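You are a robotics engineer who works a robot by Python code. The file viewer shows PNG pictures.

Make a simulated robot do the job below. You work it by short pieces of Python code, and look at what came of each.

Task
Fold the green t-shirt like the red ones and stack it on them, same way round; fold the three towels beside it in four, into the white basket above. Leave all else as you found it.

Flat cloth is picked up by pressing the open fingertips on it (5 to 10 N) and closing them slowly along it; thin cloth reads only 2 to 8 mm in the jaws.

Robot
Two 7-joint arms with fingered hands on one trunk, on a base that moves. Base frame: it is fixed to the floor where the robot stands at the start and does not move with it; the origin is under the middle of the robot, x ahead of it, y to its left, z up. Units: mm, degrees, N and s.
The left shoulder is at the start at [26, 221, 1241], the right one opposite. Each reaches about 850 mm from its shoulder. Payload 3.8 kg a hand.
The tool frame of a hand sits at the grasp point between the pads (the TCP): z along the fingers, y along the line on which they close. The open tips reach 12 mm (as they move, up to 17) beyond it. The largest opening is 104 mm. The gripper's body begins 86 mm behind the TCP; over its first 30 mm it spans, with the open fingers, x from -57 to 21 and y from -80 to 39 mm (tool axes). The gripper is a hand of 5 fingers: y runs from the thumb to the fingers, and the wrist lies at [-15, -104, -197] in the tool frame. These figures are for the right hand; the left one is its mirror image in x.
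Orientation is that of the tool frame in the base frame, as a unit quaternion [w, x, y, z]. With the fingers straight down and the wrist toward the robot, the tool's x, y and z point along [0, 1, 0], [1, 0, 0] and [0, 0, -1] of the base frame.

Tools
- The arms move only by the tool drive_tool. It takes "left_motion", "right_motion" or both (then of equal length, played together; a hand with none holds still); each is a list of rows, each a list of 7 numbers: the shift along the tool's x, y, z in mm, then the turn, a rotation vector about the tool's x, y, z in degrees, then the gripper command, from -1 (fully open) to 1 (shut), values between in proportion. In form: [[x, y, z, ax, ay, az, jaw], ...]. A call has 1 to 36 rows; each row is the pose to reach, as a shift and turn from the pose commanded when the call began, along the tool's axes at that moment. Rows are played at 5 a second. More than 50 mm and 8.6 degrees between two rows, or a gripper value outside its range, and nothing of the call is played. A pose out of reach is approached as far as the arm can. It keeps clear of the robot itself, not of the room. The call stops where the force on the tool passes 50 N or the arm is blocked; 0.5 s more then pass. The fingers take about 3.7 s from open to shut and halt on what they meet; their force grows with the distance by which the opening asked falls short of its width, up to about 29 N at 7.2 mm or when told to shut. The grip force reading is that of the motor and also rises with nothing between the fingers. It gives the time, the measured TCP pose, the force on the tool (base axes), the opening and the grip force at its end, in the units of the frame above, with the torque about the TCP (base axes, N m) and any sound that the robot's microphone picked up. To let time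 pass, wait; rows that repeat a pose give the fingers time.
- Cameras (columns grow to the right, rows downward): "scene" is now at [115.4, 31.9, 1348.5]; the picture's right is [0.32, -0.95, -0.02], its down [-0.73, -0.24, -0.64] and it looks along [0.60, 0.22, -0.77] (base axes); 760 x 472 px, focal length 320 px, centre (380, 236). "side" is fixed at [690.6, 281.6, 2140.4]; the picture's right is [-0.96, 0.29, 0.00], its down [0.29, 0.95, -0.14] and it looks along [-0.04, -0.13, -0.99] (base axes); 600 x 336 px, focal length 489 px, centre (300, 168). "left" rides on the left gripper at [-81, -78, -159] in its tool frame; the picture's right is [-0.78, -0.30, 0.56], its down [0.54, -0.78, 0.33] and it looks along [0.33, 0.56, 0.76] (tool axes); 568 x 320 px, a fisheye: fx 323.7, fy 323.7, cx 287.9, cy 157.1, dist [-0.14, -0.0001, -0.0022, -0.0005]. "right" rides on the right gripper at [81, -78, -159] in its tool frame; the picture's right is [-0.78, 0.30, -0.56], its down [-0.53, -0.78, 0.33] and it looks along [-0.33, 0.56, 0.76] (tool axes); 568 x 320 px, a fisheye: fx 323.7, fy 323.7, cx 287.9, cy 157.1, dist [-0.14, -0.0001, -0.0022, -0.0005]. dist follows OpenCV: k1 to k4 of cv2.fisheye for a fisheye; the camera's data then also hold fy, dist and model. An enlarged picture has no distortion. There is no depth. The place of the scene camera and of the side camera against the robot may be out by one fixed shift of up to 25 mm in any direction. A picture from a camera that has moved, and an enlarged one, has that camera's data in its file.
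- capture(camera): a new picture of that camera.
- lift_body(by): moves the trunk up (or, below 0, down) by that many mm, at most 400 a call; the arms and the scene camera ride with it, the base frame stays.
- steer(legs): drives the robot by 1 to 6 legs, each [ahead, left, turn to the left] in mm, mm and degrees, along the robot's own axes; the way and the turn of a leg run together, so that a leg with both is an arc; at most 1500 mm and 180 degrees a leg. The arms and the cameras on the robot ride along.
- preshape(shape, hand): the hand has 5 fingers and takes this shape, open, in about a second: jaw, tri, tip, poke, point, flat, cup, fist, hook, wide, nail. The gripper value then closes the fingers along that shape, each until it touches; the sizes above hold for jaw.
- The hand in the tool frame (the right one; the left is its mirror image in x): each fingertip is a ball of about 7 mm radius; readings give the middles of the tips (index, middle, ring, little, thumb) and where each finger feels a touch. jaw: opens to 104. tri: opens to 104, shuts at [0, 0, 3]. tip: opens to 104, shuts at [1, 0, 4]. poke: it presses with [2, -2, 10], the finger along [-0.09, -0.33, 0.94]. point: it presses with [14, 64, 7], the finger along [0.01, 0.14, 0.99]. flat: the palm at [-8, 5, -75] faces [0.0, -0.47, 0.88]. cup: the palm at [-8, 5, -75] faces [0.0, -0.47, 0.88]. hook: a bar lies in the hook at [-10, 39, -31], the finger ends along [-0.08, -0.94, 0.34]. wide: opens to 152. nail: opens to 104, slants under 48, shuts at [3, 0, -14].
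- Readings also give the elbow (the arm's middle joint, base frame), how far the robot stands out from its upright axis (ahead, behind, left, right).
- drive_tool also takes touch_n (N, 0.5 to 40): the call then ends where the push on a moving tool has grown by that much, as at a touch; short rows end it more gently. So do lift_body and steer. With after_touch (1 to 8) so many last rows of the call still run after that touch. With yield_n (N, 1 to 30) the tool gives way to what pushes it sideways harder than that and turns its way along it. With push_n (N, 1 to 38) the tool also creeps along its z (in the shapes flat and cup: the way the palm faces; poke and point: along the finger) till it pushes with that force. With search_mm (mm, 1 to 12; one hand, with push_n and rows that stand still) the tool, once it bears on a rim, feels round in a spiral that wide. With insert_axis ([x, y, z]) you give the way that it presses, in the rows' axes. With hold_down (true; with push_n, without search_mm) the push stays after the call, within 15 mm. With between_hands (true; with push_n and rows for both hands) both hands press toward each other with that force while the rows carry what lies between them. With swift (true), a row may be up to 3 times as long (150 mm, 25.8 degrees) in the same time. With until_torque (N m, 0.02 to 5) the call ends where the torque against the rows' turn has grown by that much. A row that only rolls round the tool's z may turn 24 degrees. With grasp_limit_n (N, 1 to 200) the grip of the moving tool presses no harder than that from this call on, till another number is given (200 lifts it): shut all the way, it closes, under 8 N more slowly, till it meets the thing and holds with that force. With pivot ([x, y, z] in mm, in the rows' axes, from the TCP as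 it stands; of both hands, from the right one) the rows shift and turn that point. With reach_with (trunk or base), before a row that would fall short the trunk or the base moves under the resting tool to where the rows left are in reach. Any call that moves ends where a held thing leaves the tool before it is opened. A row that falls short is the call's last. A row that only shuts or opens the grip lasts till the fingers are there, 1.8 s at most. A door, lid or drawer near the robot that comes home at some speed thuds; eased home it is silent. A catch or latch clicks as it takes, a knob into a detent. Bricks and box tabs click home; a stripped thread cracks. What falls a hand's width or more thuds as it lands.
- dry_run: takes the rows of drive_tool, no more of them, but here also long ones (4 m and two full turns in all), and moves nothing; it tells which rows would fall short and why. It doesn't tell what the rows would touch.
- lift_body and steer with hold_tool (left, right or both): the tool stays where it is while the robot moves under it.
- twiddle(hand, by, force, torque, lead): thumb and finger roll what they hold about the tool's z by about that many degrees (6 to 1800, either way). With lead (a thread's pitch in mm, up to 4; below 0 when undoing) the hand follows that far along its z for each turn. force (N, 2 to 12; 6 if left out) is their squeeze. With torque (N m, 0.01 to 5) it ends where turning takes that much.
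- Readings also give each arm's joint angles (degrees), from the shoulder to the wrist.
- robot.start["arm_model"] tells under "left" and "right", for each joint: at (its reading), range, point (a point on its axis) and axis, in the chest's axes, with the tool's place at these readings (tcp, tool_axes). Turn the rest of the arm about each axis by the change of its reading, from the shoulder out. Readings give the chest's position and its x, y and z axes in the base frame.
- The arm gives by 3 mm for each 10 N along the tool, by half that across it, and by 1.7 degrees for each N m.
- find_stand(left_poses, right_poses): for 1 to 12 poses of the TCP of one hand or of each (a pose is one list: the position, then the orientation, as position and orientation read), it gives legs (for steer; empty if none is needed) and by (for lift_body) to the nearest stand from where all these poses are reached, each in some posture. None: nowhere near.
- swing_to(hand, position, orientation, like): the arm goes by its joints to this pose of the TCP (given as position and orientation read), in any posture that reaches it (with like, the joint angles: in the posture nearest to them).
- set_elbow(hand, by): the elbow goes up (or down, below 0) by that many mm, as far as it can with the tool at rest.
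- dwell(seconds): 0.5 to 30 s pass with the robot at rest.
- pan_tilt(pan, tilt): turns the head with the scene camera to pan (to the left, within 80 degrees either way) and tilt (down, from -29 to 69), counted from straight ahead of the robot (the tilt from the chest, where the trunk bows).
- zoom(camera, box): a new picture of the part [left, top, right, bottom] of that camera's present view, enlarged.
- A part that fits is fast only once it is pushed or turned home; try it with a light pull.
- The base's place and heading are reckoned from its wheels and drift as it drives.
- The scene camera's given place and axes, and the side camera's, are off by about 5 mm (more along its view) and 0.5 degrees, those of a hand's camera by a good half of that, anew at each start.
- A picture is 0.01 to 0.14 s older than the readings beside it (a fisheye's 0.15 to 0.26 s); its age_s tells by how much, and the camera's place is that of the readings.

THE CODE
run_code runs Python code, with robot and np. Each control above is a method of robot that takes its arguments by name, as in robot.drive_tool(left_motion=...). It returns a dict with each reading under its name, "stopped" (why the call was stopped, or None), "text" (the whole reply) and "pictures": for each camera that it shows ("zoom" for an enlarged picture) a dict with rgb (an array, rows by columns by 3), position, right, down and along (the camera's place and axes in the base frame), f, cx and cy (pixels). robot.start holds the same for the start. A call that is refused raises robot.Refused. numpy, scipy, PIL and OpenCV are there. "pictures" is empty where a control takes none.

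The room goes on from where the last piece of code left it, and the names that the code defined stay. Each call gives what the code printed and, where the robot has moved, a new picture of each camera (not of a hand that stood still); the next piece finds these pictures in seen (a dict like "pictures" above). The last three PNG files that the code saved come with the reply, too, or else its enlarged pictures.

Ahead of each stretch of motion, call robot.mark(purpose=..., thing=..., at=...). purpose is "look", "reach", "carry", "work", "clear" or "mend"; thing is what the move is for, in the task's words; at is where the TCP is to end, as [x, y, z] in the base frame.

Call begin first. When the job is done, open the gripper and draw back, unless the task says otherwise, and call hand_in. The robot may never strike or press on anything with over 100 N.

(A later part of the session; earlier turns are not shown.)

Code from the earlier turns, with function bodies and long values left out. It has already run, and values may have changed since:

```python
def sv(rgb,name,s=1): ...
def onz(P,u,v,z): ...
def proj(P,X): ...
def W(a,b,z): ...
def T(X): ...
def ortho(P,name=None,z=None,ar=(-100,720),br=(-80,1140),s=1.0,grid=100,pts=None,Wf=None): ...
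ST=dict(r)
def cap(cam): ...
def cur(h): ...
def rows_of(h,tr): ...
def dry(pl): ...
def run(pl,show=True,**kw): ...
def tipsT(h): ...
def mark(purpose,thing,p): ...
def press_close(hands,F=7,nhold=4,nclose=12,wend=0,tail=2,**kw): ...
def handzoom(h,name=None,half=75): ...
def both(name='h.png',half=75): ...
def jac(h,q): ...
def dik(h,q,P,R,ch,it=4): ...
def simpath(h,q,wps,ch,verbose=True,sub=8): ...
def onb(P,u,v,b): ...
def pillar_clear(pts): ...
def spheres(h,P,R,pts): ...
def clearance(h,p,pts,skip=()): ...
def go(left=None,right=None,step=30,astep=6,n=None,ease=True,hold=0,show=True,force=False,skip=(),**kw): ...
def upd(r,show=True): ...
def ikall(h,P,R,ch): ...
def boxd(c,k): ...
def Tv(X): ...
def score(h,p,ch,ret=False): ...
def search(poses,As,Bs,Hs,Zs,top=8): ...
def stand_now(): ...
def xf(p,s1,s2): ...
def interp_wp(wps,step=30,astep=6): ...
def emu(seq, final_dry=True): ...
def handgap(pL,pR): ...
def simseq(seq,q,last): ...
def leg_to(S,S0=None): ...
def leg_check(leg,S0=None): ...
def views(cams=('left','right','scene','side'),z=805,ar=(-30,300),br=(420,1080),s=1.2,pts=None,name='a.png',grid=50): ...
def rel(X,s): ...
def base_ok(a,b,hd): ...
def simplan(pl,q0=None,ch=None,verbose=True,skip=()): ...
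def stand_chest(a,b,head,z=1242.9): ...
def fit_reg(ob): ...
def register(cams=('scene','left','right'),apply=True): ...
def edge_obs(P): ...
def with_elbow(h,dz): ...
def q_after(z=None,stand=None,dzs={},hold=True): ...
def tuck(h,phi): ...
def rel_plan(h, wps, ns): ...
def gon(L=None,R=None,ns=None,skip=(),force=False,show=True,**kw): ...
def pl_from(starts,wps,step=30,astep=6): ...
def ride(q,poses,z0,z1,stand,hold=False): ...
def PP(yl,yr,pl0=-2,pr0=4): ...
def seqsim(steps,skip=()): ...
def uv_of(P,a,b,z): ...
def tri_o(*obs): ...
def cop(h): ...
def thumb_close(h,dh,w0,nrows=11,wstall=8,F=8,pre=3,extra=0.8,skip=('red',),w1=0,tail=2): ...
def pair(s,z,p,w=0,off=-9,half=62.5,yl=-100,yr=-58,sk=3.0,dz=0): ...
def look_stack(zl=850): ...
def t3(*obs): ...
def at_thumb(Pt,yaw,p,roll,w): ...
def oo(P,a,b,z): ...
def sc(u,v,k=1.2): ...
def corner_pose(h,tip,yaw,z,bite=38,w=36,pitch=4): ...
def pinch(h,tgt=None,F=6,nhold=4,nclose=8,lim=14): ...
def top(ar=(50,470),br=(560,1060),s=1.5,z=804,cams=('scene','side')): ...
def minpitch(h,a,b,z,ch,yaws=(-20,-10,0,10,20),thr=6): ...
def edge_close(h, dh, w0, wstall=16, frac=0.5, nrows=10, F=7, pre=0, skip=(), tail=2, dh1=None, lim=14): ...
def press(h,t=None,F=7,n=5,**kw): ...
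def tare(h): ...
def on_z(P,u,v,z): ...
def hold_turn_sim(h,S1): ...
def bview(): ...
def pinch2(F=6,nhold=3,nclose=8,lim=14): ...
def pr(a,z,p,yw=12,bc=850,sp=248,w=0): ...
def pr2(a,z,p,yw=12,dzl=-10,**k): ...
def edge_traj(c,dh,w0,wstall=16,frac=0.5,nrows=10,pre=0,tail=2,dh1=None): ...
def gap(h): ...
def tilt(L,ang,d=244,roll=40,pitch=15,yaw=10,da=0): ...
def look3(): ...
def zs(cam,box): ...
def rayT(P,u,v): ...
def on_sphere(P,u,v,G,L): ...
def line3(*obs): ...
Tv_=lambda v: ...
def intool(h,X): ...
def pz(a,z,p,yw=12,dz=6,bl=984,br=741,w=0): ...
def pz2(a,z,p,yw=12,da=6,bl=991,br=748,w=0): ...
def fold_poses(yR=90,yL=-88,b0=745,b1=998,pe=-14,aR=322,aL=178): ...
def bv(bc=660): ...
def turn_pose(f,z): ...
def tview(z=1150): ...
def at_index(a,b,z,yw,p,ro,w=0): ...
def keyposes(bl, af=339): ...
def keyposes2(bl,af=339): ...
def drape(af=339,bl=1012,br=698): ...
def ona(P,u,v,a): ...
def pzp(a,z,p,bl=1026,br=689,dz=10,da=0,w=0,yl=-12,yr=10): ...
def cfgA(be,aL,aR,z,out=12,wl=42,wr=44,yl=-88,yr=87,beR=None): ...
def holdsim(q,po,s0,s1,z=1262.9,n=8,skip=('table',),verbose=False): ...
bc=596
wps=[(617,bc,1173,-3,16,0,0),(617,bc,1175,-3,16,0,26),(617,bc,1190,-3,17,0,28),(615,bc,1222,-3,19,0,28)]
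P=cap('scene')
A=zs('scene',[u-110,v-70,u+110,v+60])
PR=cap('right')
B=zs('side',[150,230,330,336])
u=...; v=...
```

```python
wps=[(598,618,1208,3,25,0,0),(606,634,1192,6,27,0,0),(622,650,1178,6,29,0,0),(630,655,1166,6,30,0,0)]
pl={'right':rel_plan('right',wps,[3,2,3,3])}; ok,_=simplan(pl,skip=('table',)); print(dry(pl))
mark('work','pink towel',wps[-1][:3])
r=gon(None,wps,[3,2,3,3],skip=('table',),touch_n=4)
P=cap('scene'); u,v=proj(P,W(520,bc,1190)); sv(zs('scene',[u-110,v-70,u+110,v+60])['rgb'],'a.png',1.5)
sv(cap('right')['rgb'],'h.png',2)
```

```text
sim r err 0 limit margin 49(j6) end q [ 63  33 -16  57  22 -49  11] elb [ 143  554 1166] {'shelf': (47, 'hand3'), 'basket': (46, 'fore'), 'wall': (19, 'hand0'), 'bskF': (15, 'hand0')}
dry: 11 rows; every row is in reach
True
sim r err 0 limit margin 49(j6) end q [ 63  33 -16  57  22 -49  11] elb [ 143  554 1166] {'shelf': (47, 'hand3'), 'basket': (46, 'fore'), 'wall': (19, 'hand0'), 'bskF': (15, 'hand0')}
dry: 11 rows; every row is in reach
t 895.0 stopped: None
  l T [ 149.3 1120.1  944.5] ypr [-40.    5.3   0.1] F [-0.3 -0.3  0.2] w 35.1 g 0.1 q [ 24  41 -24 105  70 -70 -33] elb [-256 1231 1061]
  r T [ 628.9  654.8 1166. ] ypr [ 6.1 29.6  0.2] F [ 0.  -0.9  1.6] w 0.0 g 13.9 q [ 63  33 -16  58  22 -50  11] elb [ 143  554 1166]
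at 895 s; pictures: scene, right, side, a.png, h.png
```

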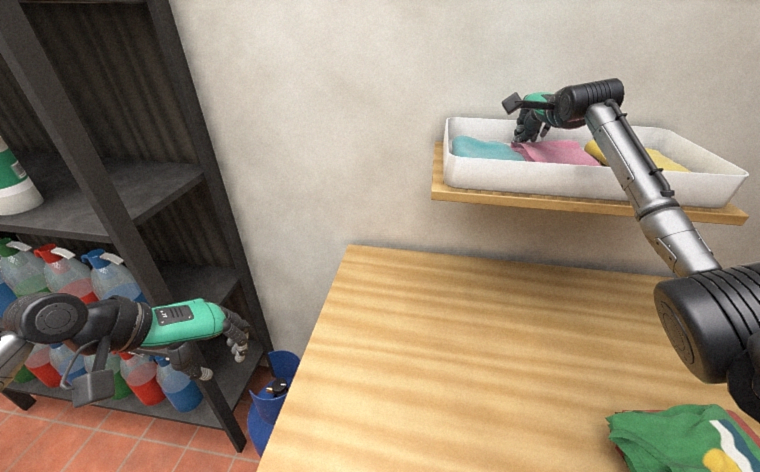

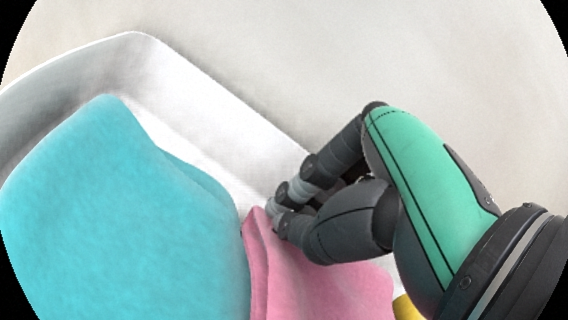

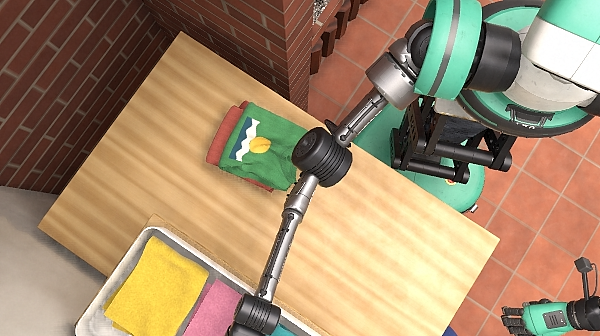

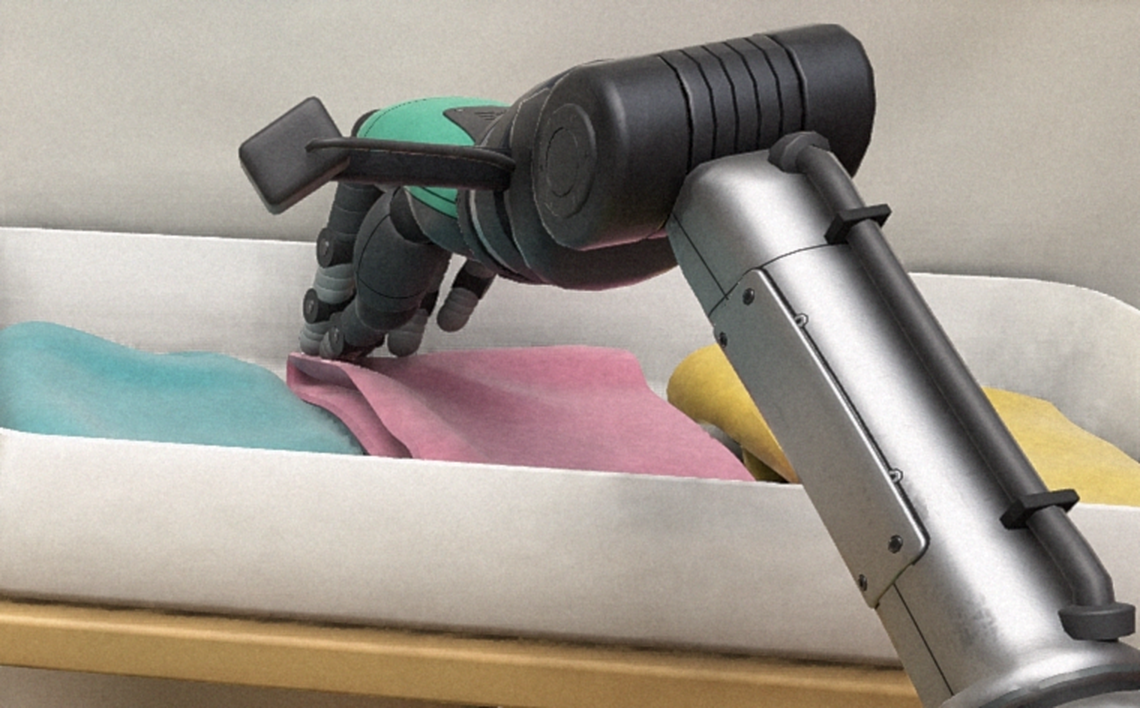

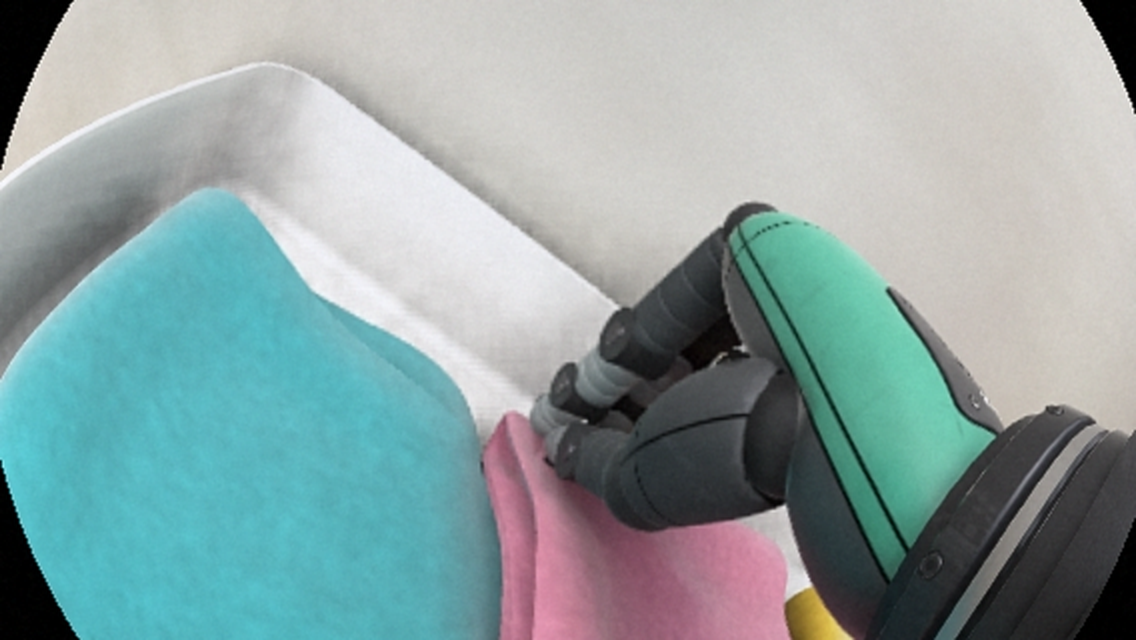

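```python
wps=[(622,652,1200,6,28,0,10),(570,630,1260,2,22,0,24),(480,590,1290,-2,16,0,34)]
mark('clear','pink towel',wps[-1][:3])
r=go(None,wps,step=24,astep=5,skip=('table',))
P=cap('scene'); u,v=proj(P,W(520,bc,1190)); sv(zs('scene',[u-150,v-70,u+170,v+60])['rgb'],'a.png',1.8)
sv(zs('side',[90,210,330,336])['rgb'],'b.png',2)
PR=cap('right'); sv(ortho(PR,None,z=1152,ar=(410,690),br=(340,830),s=3,grid=50),'h.png')
```

```text
sim r err 0 limit margin 19(j6) end q [ 66  44 -10  87  27 -95  18] elb [ 134  498 1195] {'shelf': (60, 'hand3'), 'basket': (59, 'fore'), 'wall': (20, 'hand0'), 'bskF': (25, 'hand0')}
dry: 11 rows; every row is in reach
t 897.5 stopped: None
  l T [ 149.5 1120.   944.4] ypr [-40.    5.3   0.1] F [-0.1 -0.3  0.3] w 35.1 g 0.0 q [ 24  41 -24 106  70 -70 -33] elb [-256 1232 1060]
  r T [ 479.5  591.2 1288.8] ypr [-1.9 16.5 -0.1] F [ 0.4 -0.7  0.3] w 33.5 g 0.0 q [ 66  45 -10  88  27 -95  19] elb [ 133  495 1194]
at 898 s; pictures: scene, right, side, a.png, b.png, h.png
```

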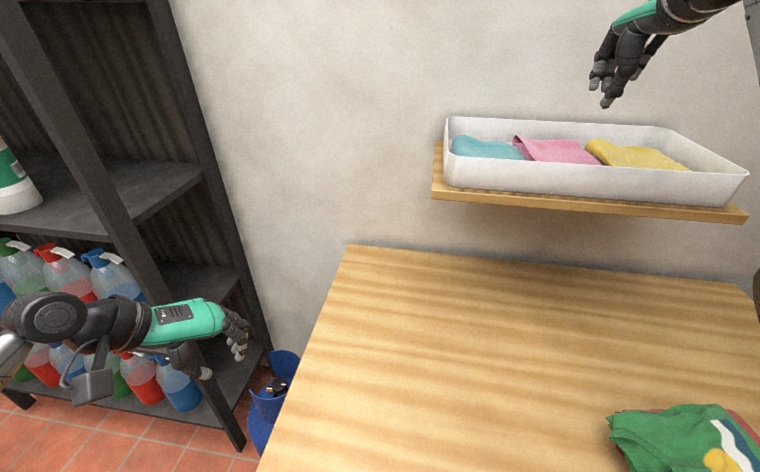

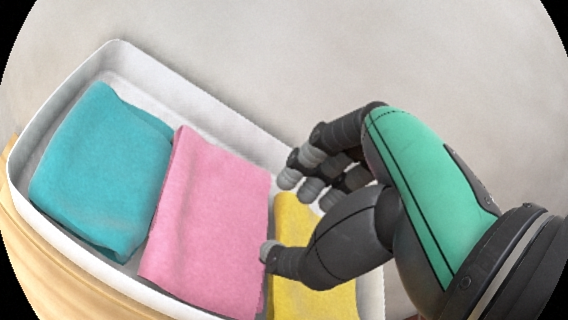

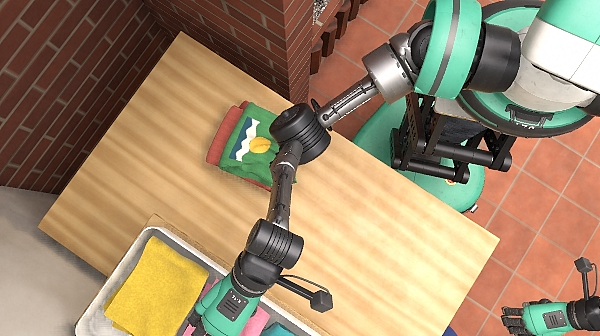

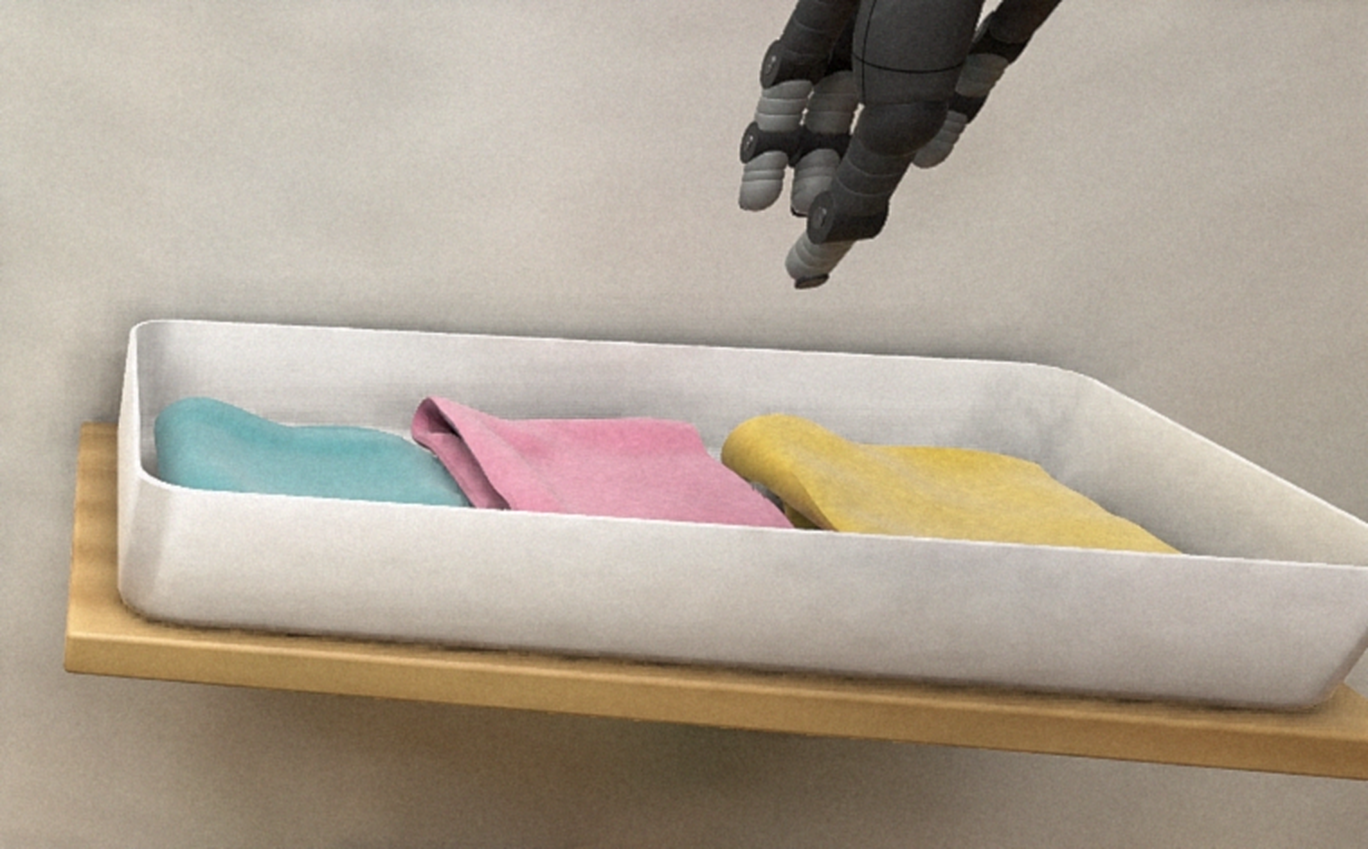

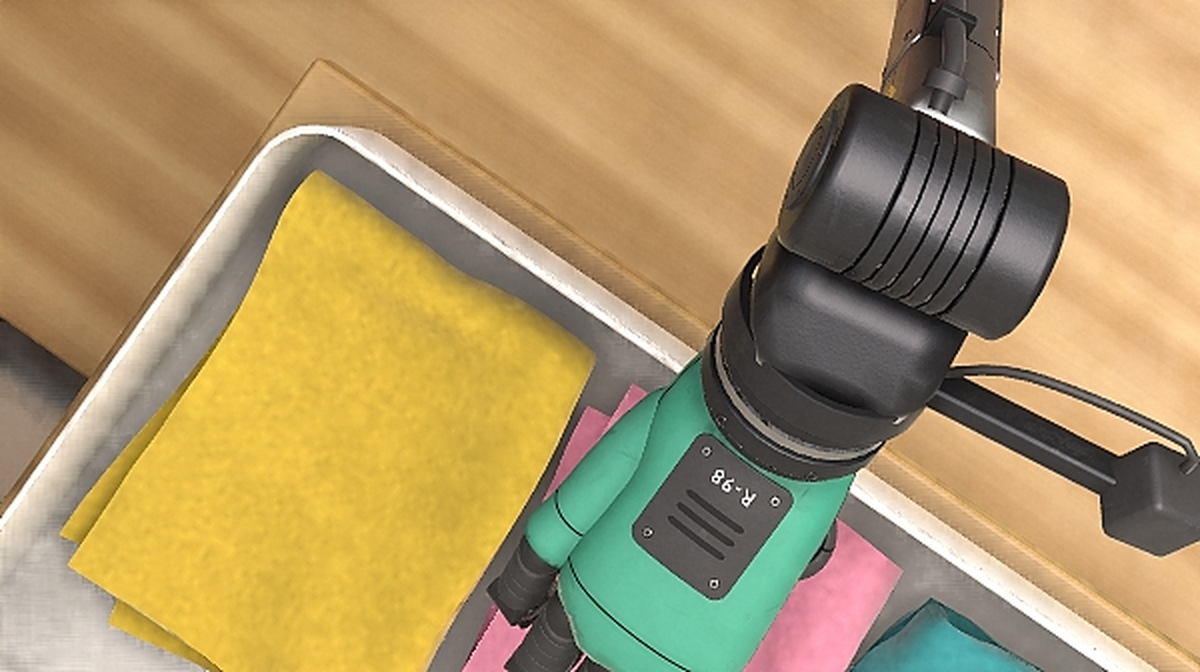

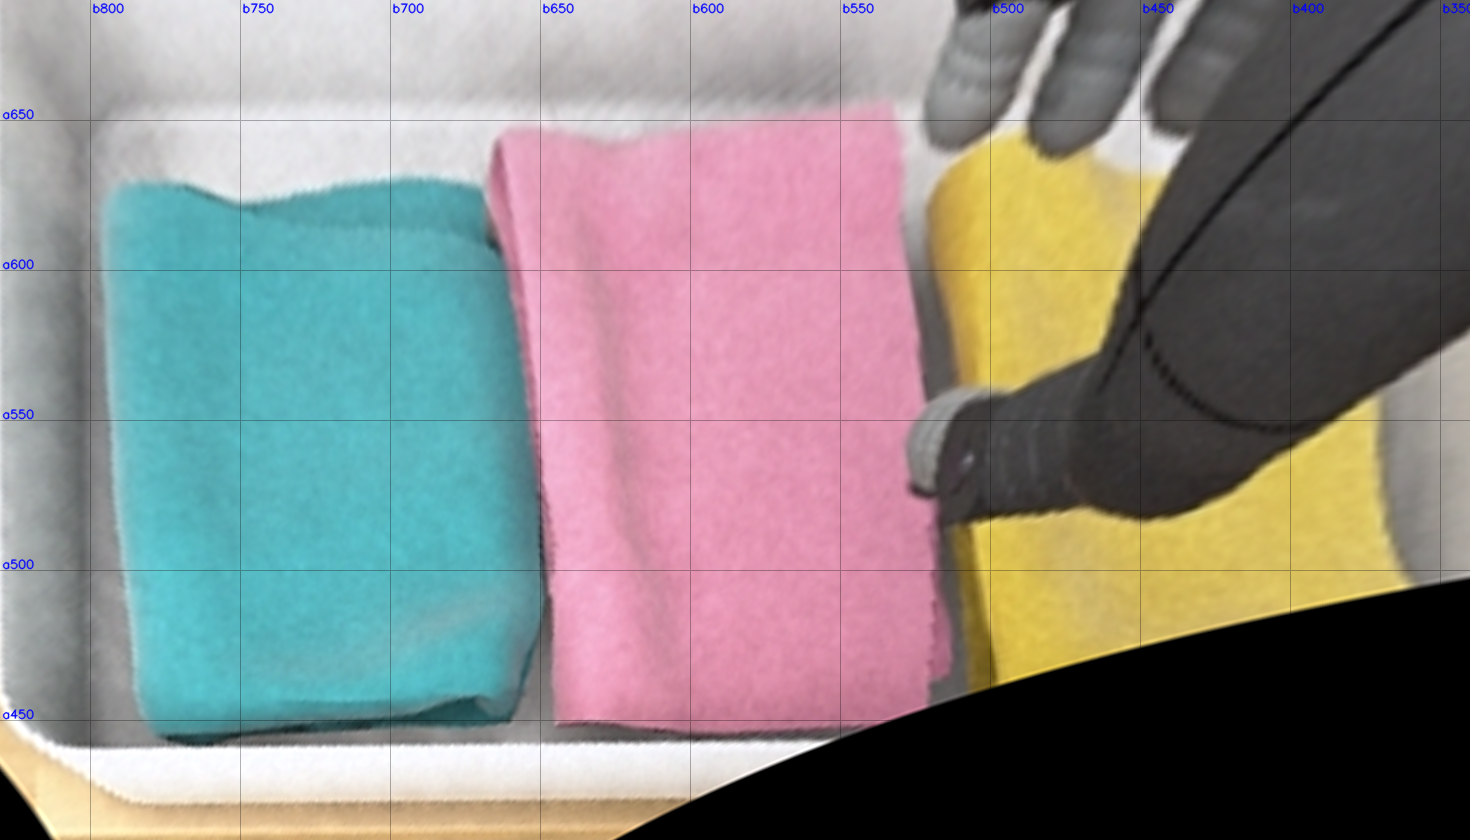

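```python
A=zs('right',[90,200,290,320]); sv(A['rgb'],'a.png',2.4)
B=zs('right',[110,90,290,230]); sv(B['rgb'],'b.png',2.4)
P=cap('scene'); u,v=proj(P,W(600,650,1160)); sv(zs('scene',[u-45,v-25,u+45,v+25])['rgb'],'h.png',1.6)
```

```text
at 898 s; pictures: a.png, b.png, h.png
```

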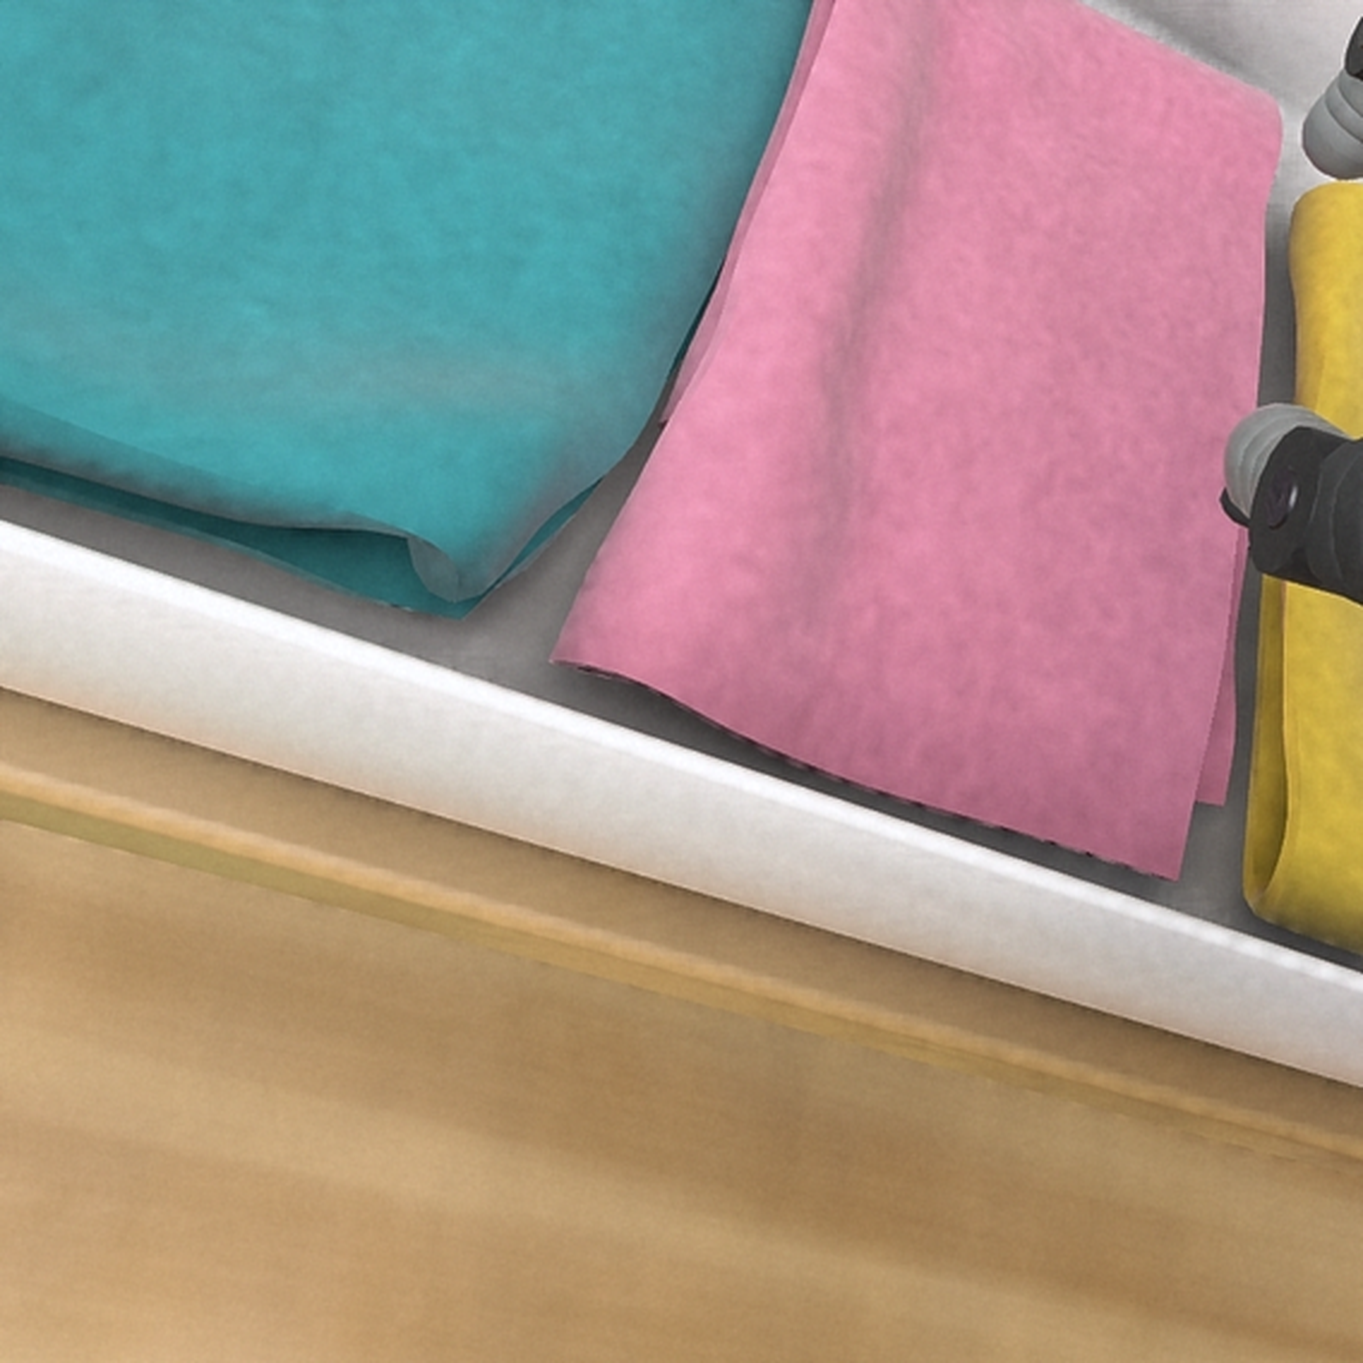

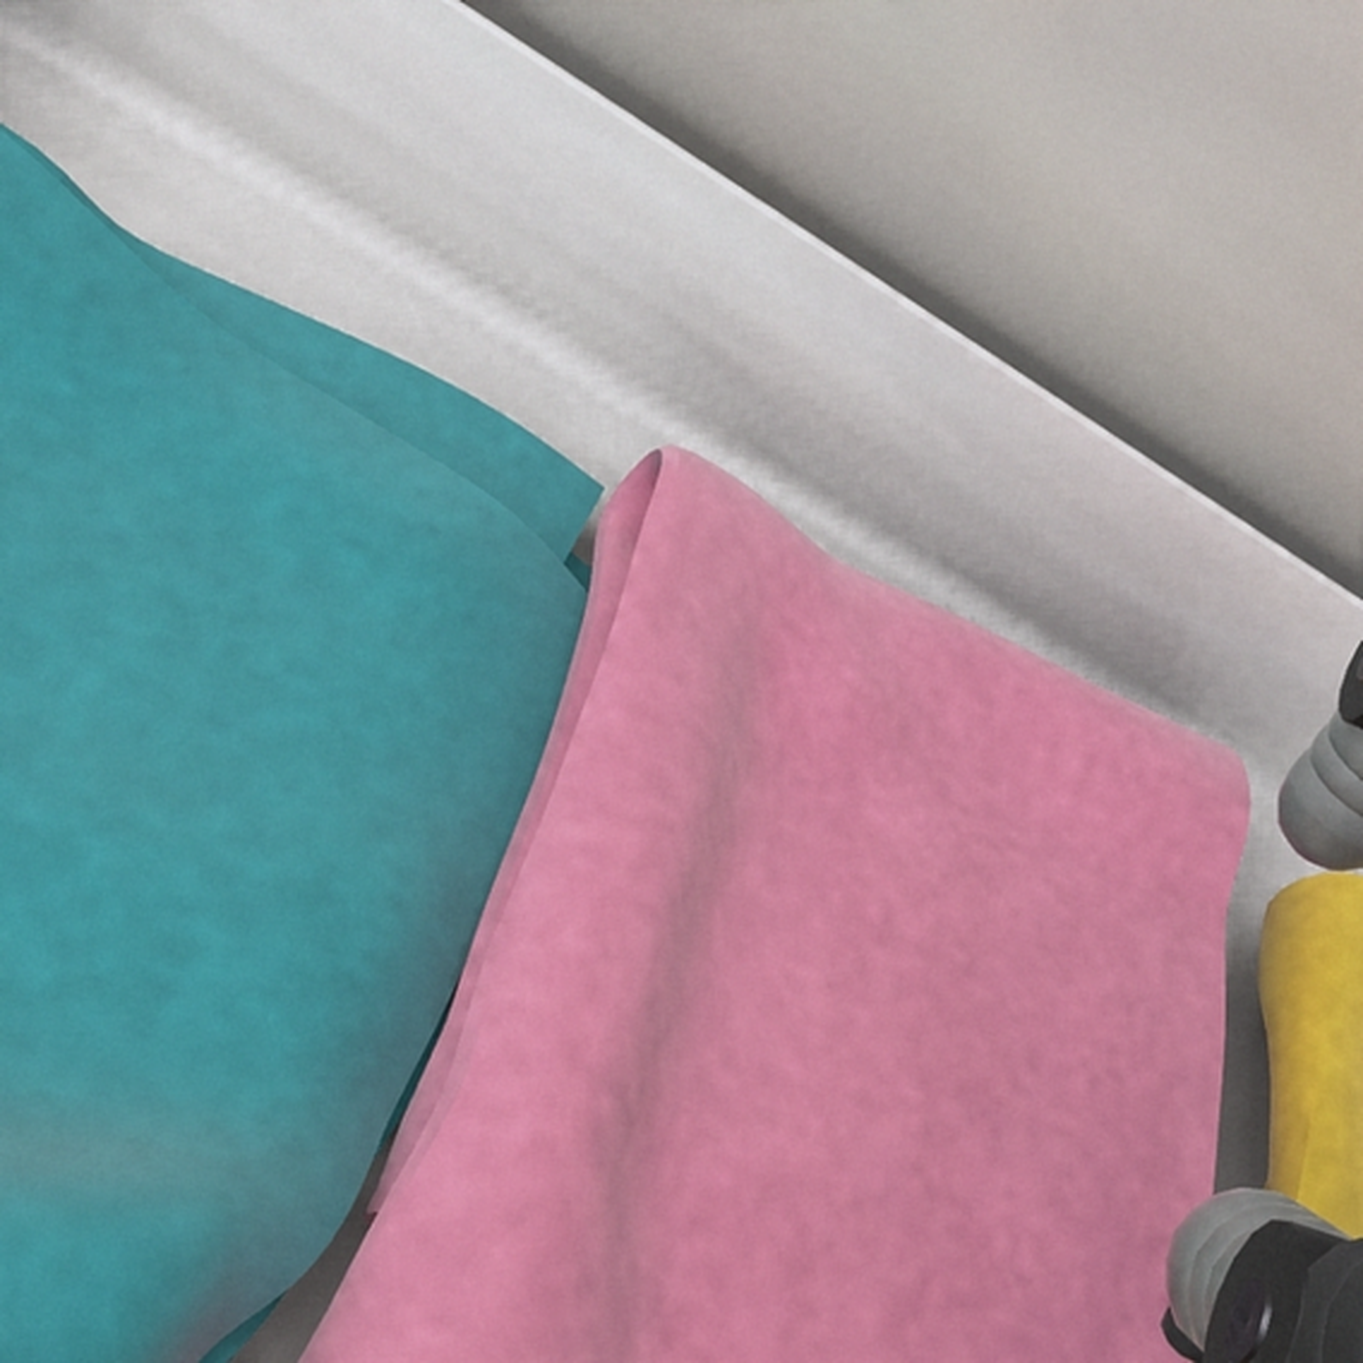

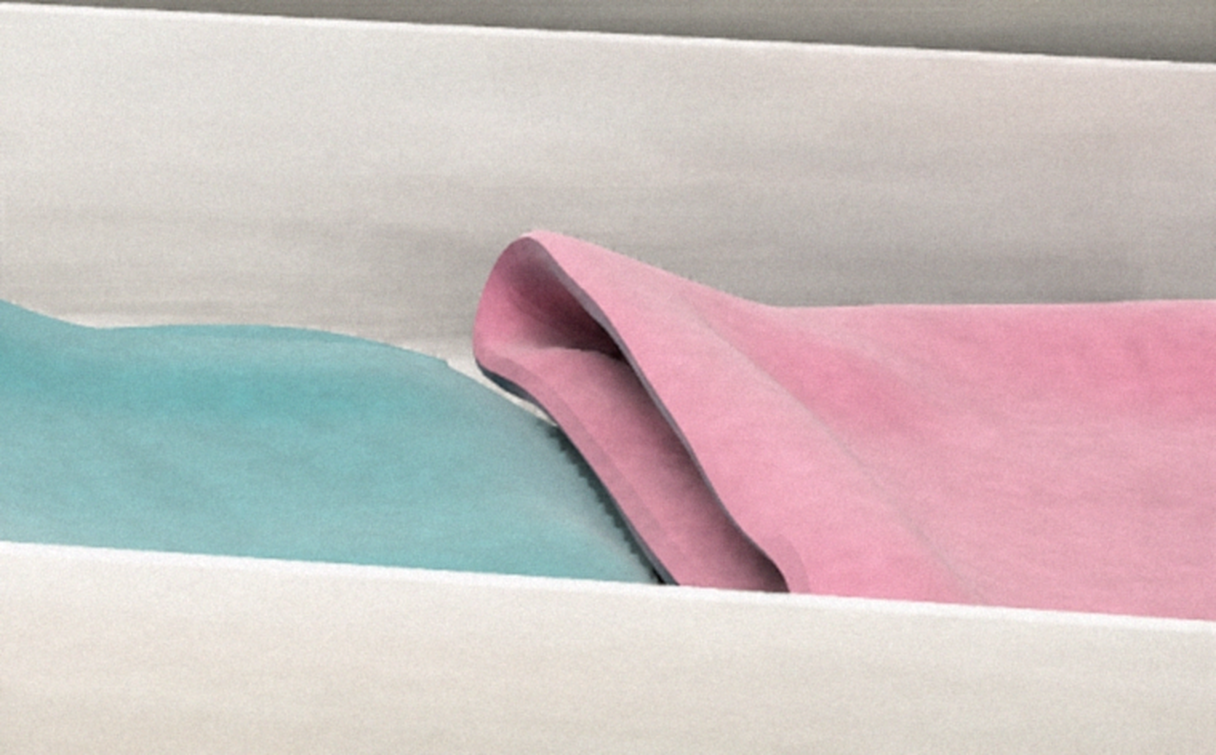

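```python
s=2.4
for n,(u,v,z) in dict(upL=(553,660,1152),loL=(661,421,1143),upR=(1178,878,1150),loR=(1224,803,1143)).items(): print(n,np.round(T(onz(A,u/s,v/s,z)),1),np.round(T(onz(A,u/s,v/s,z+6)),1))
for n,(u,v,z) in dict(crL=(668,447,1172),crR=(1243,768,1154),crM=(1000,640,1155)).items(): print(n,np.round(T(onz(B,u/s,v/s,z)),1))
Sd=zs('side',[170,255,290,336]); sv(Sd['rgb'],'a.png',2.2)
print(T(ST['right_position']),T(A['position']))
```

```text
upL [ 448.   643.7 1152. ] [ 446.   644.5 1158. ]
loL [ 495.9  645.2 1143. ] [ 492.9  645.9 1149. ]
upR [ 449.4  519.1 1150. ] [ 447.5  522.7 1156. ]
loR [ 468.2  507.  1143. ] [ 465.9  510.7 1149. ]
crL [ 623.8  663.4 1172. ]
crR [ 650.4  532.5 1154. ]
crM [ 644.   591.5 1155. ]
[ 479.5  591.2 1288.8] [ 360.4  677.5 1419.8]
at 898 s; pictures: a.png
```

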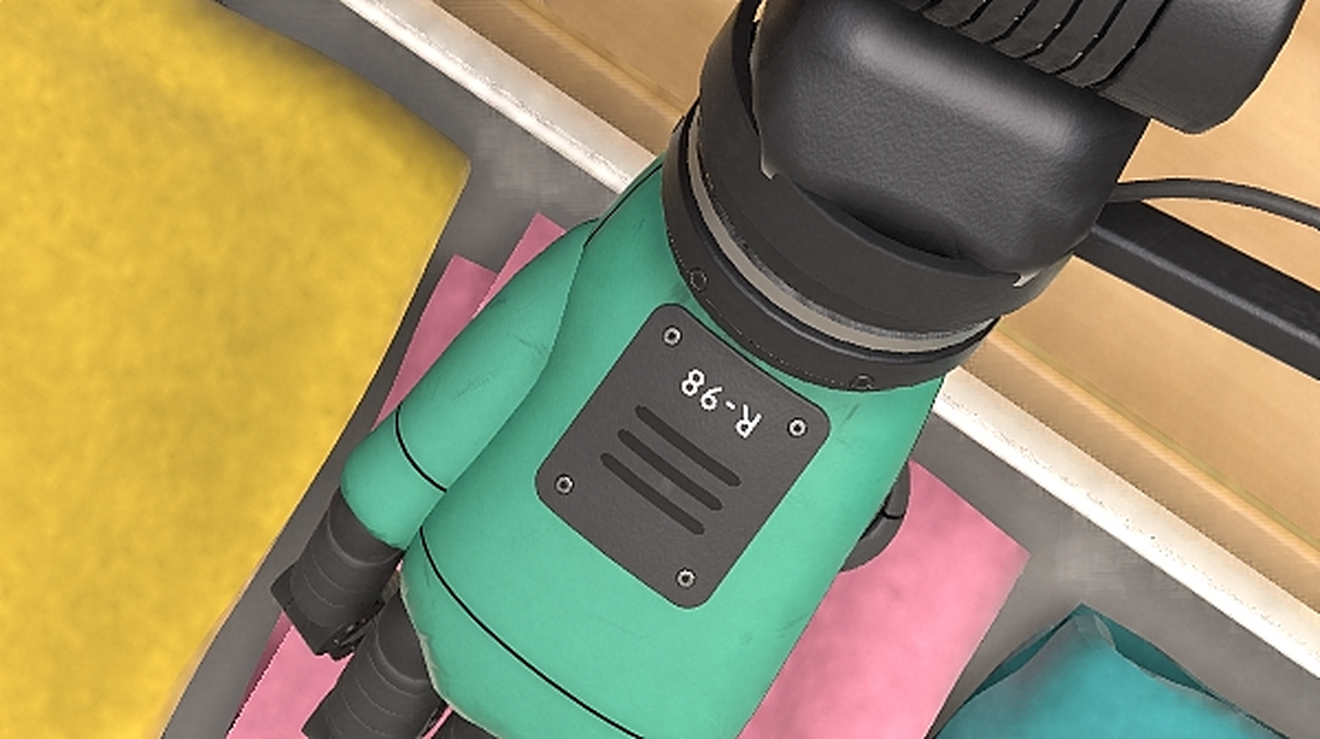

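```python
PR=cap('right'); u,v=proj(PR,W(492,645,1146)); print(u,v)
A=zs('right',[u-26,v-26,u+26,v+26]); im=A['rgb'].astype(float); sv(np.clip((im/255)**0.7*255,0,255).astype(np.uint8),'a.png',2)
P=cap('side'); u,v=proj(P,W(485,640,1146)); print(u,v); B=zs('side',[u-30,v-25,u+30,v+10]); sv(B['rgb'],'b.png',1.8)
```

```text
148.4812042224071 238.00398456597148
259.8091123132181 328.9877901814247
at 898 s; pictures: a.png, b.png
```

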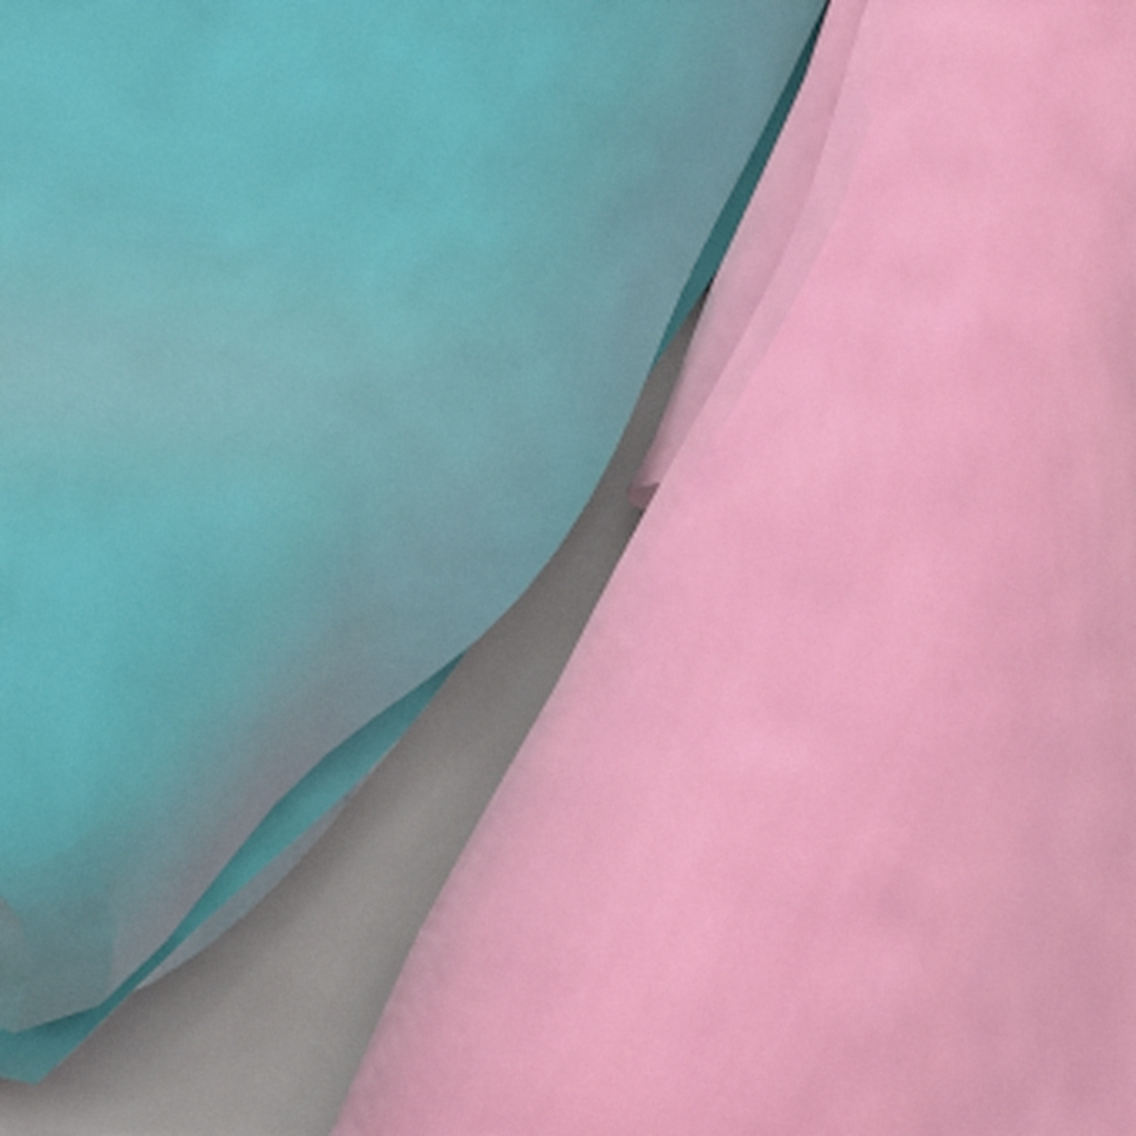

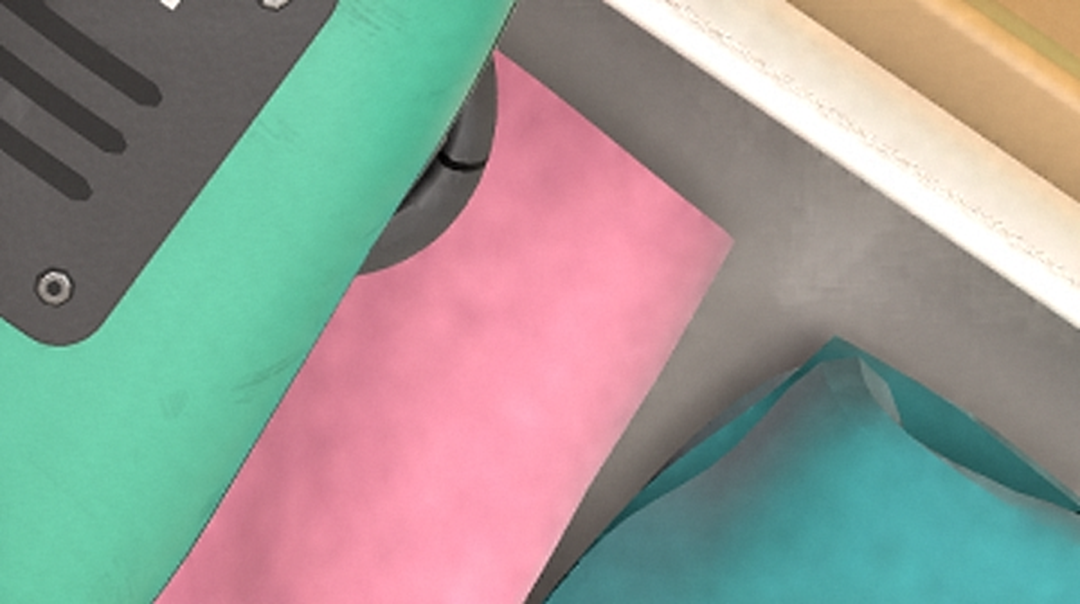

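```python
R=[(370,630,1255,0,24,0,70),(270,700,1130,4,18,0,100),(215,740,1010,6,8,0,104)]
l=cur('left'); L=[tuple(l[:6])+(w,) for w in (70,100,104)]
seqsim([('move',L,R,('table',))])
mark('clear','pink towel',R[-1][:3])
r=go(L,R,step=32,astep=6,skip=('table',))
sv(zs('side',[60,200,340,336])['rgb'],'b.png',2)
top(ar=(0,330),br=(200,580),s=2.4)
P=cap('scene'); u,v=proj(P,W(520,590,1170)); sv(zs('scene',[u-150,v-60,u+180,v+55])['rgb'],'h.png',1.8)
```

```text
-- move 
sim l err 0 limit margin 38(j4) end q [ 24  41 -24 105  70 -70 -33] elb [-256 1230 1061] {}
sim r err 14 limit margin 2(j4) end q [  8  45 -18 142  13 -97  55] elb [  -9  441 1052] {'pillar': (56, 'upper')}
sim l err 0 limit margin 38(j4) end q [ 24  41 -24 105  70 -70 -33] elb [-256 1232 1060] {}
sim r err 16 limit margin 2(j4) end q [  9  46 -19 141  14 -97  56] elb [  -3  440 1058] {'pillar': (57, 'upper')}
dry: 16 rows; right hand would fall short: row 11, 12, 13, 14, 15, 16 (row 11: joint 4 at its end (1 is at the shoulder); short by 11.0 mm and 0.0 degrees; the last pose is in reach with the trunk moved by 50.0 mm; with reach_with the robot looks for a place from which the rows are in reach)
Traceback (most recent call last):
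  File "code430", line 5, in <module>
    r=go(L,R,step=32,astep=6,skip=('table',))
  File "code32", line 42, in go
    if not dry(pl) and not force: raise RuntimeError('not in reach')
                                  ^^^^^^^^^^^^^^^^^^^^^^^^^^^^^^^^^^
RuntimeError: not in reach
at 898 s; pictures: scene, side
```

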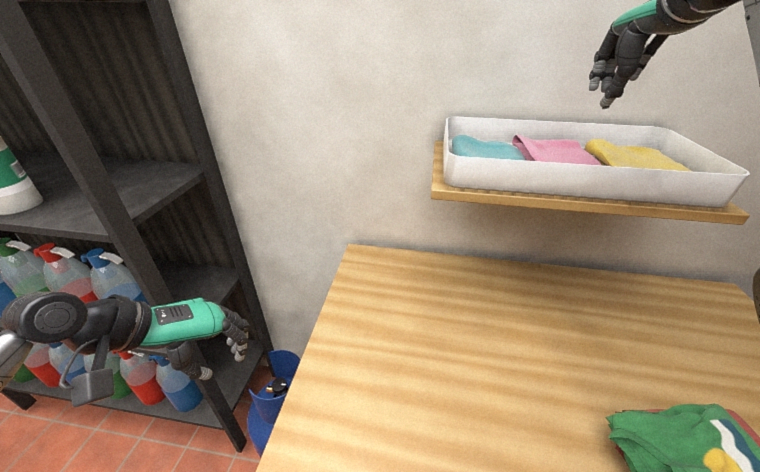

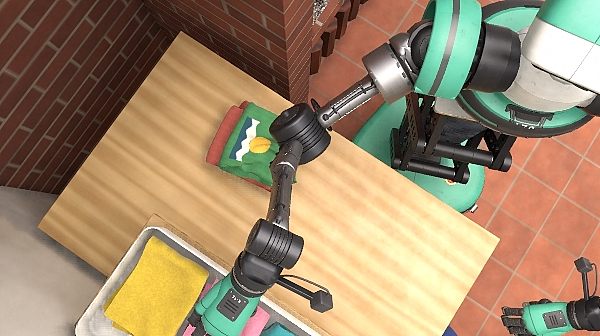

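```python
R=[(375,660,1255,4,22,0,70),(305,770,1130,16,12,0,100),(270,830,990,24,4,0,104)]
mark('clear','pink towel',R[-1][:3])
r=go(L,R,step=32,astep=6,skip=('table',))
sv(zs('side',[60,200,340,336])['rgb'],'b.png',2)
top(ar=(0,330),br=(200,580),s=2.4)
P=cap('scene'); u,v=proj(P,W(520,590,1170)); sv(zs('scene',[u-150,v-60,u+180,v+55])['rgb'],'h.png',1.8)
```

```text
sim l err 0 limit margin 38(j4) end q [ 24  41 -24 105  70 -70 -33] elb [-256 1232 1060] {}
sim r err 0 limit margin 13(j6) end q [ 22  35 -26 124  20 -87  37] elb [  32  504 1039] {'shelf': (68, 'hand0'), 'basket': (56, 'hand0')}
dry: 17 rows; every row is in reach
t 901.4 stopped: None
  l T [ 149.4 1120.1  944.5] ypr [-40.    5.3   0.1] F [-0.1 -0.2  0.3] w 98.8 g 0.0 q [ 24  41 -24 105  70 -70 -33] elb [-256 1231 1061]
  r T [270.  830.6 990.7] ypr [23.6  4.  -0. ] F [ 0.3 -0.7  0.2] w 98.0 g 0.0 q [ 22  35 -26 124  20 -87  37] elb [  31  505 1039]
at 901 s; pictures: scene, right, left, side, b.png, a.png, h.png
```

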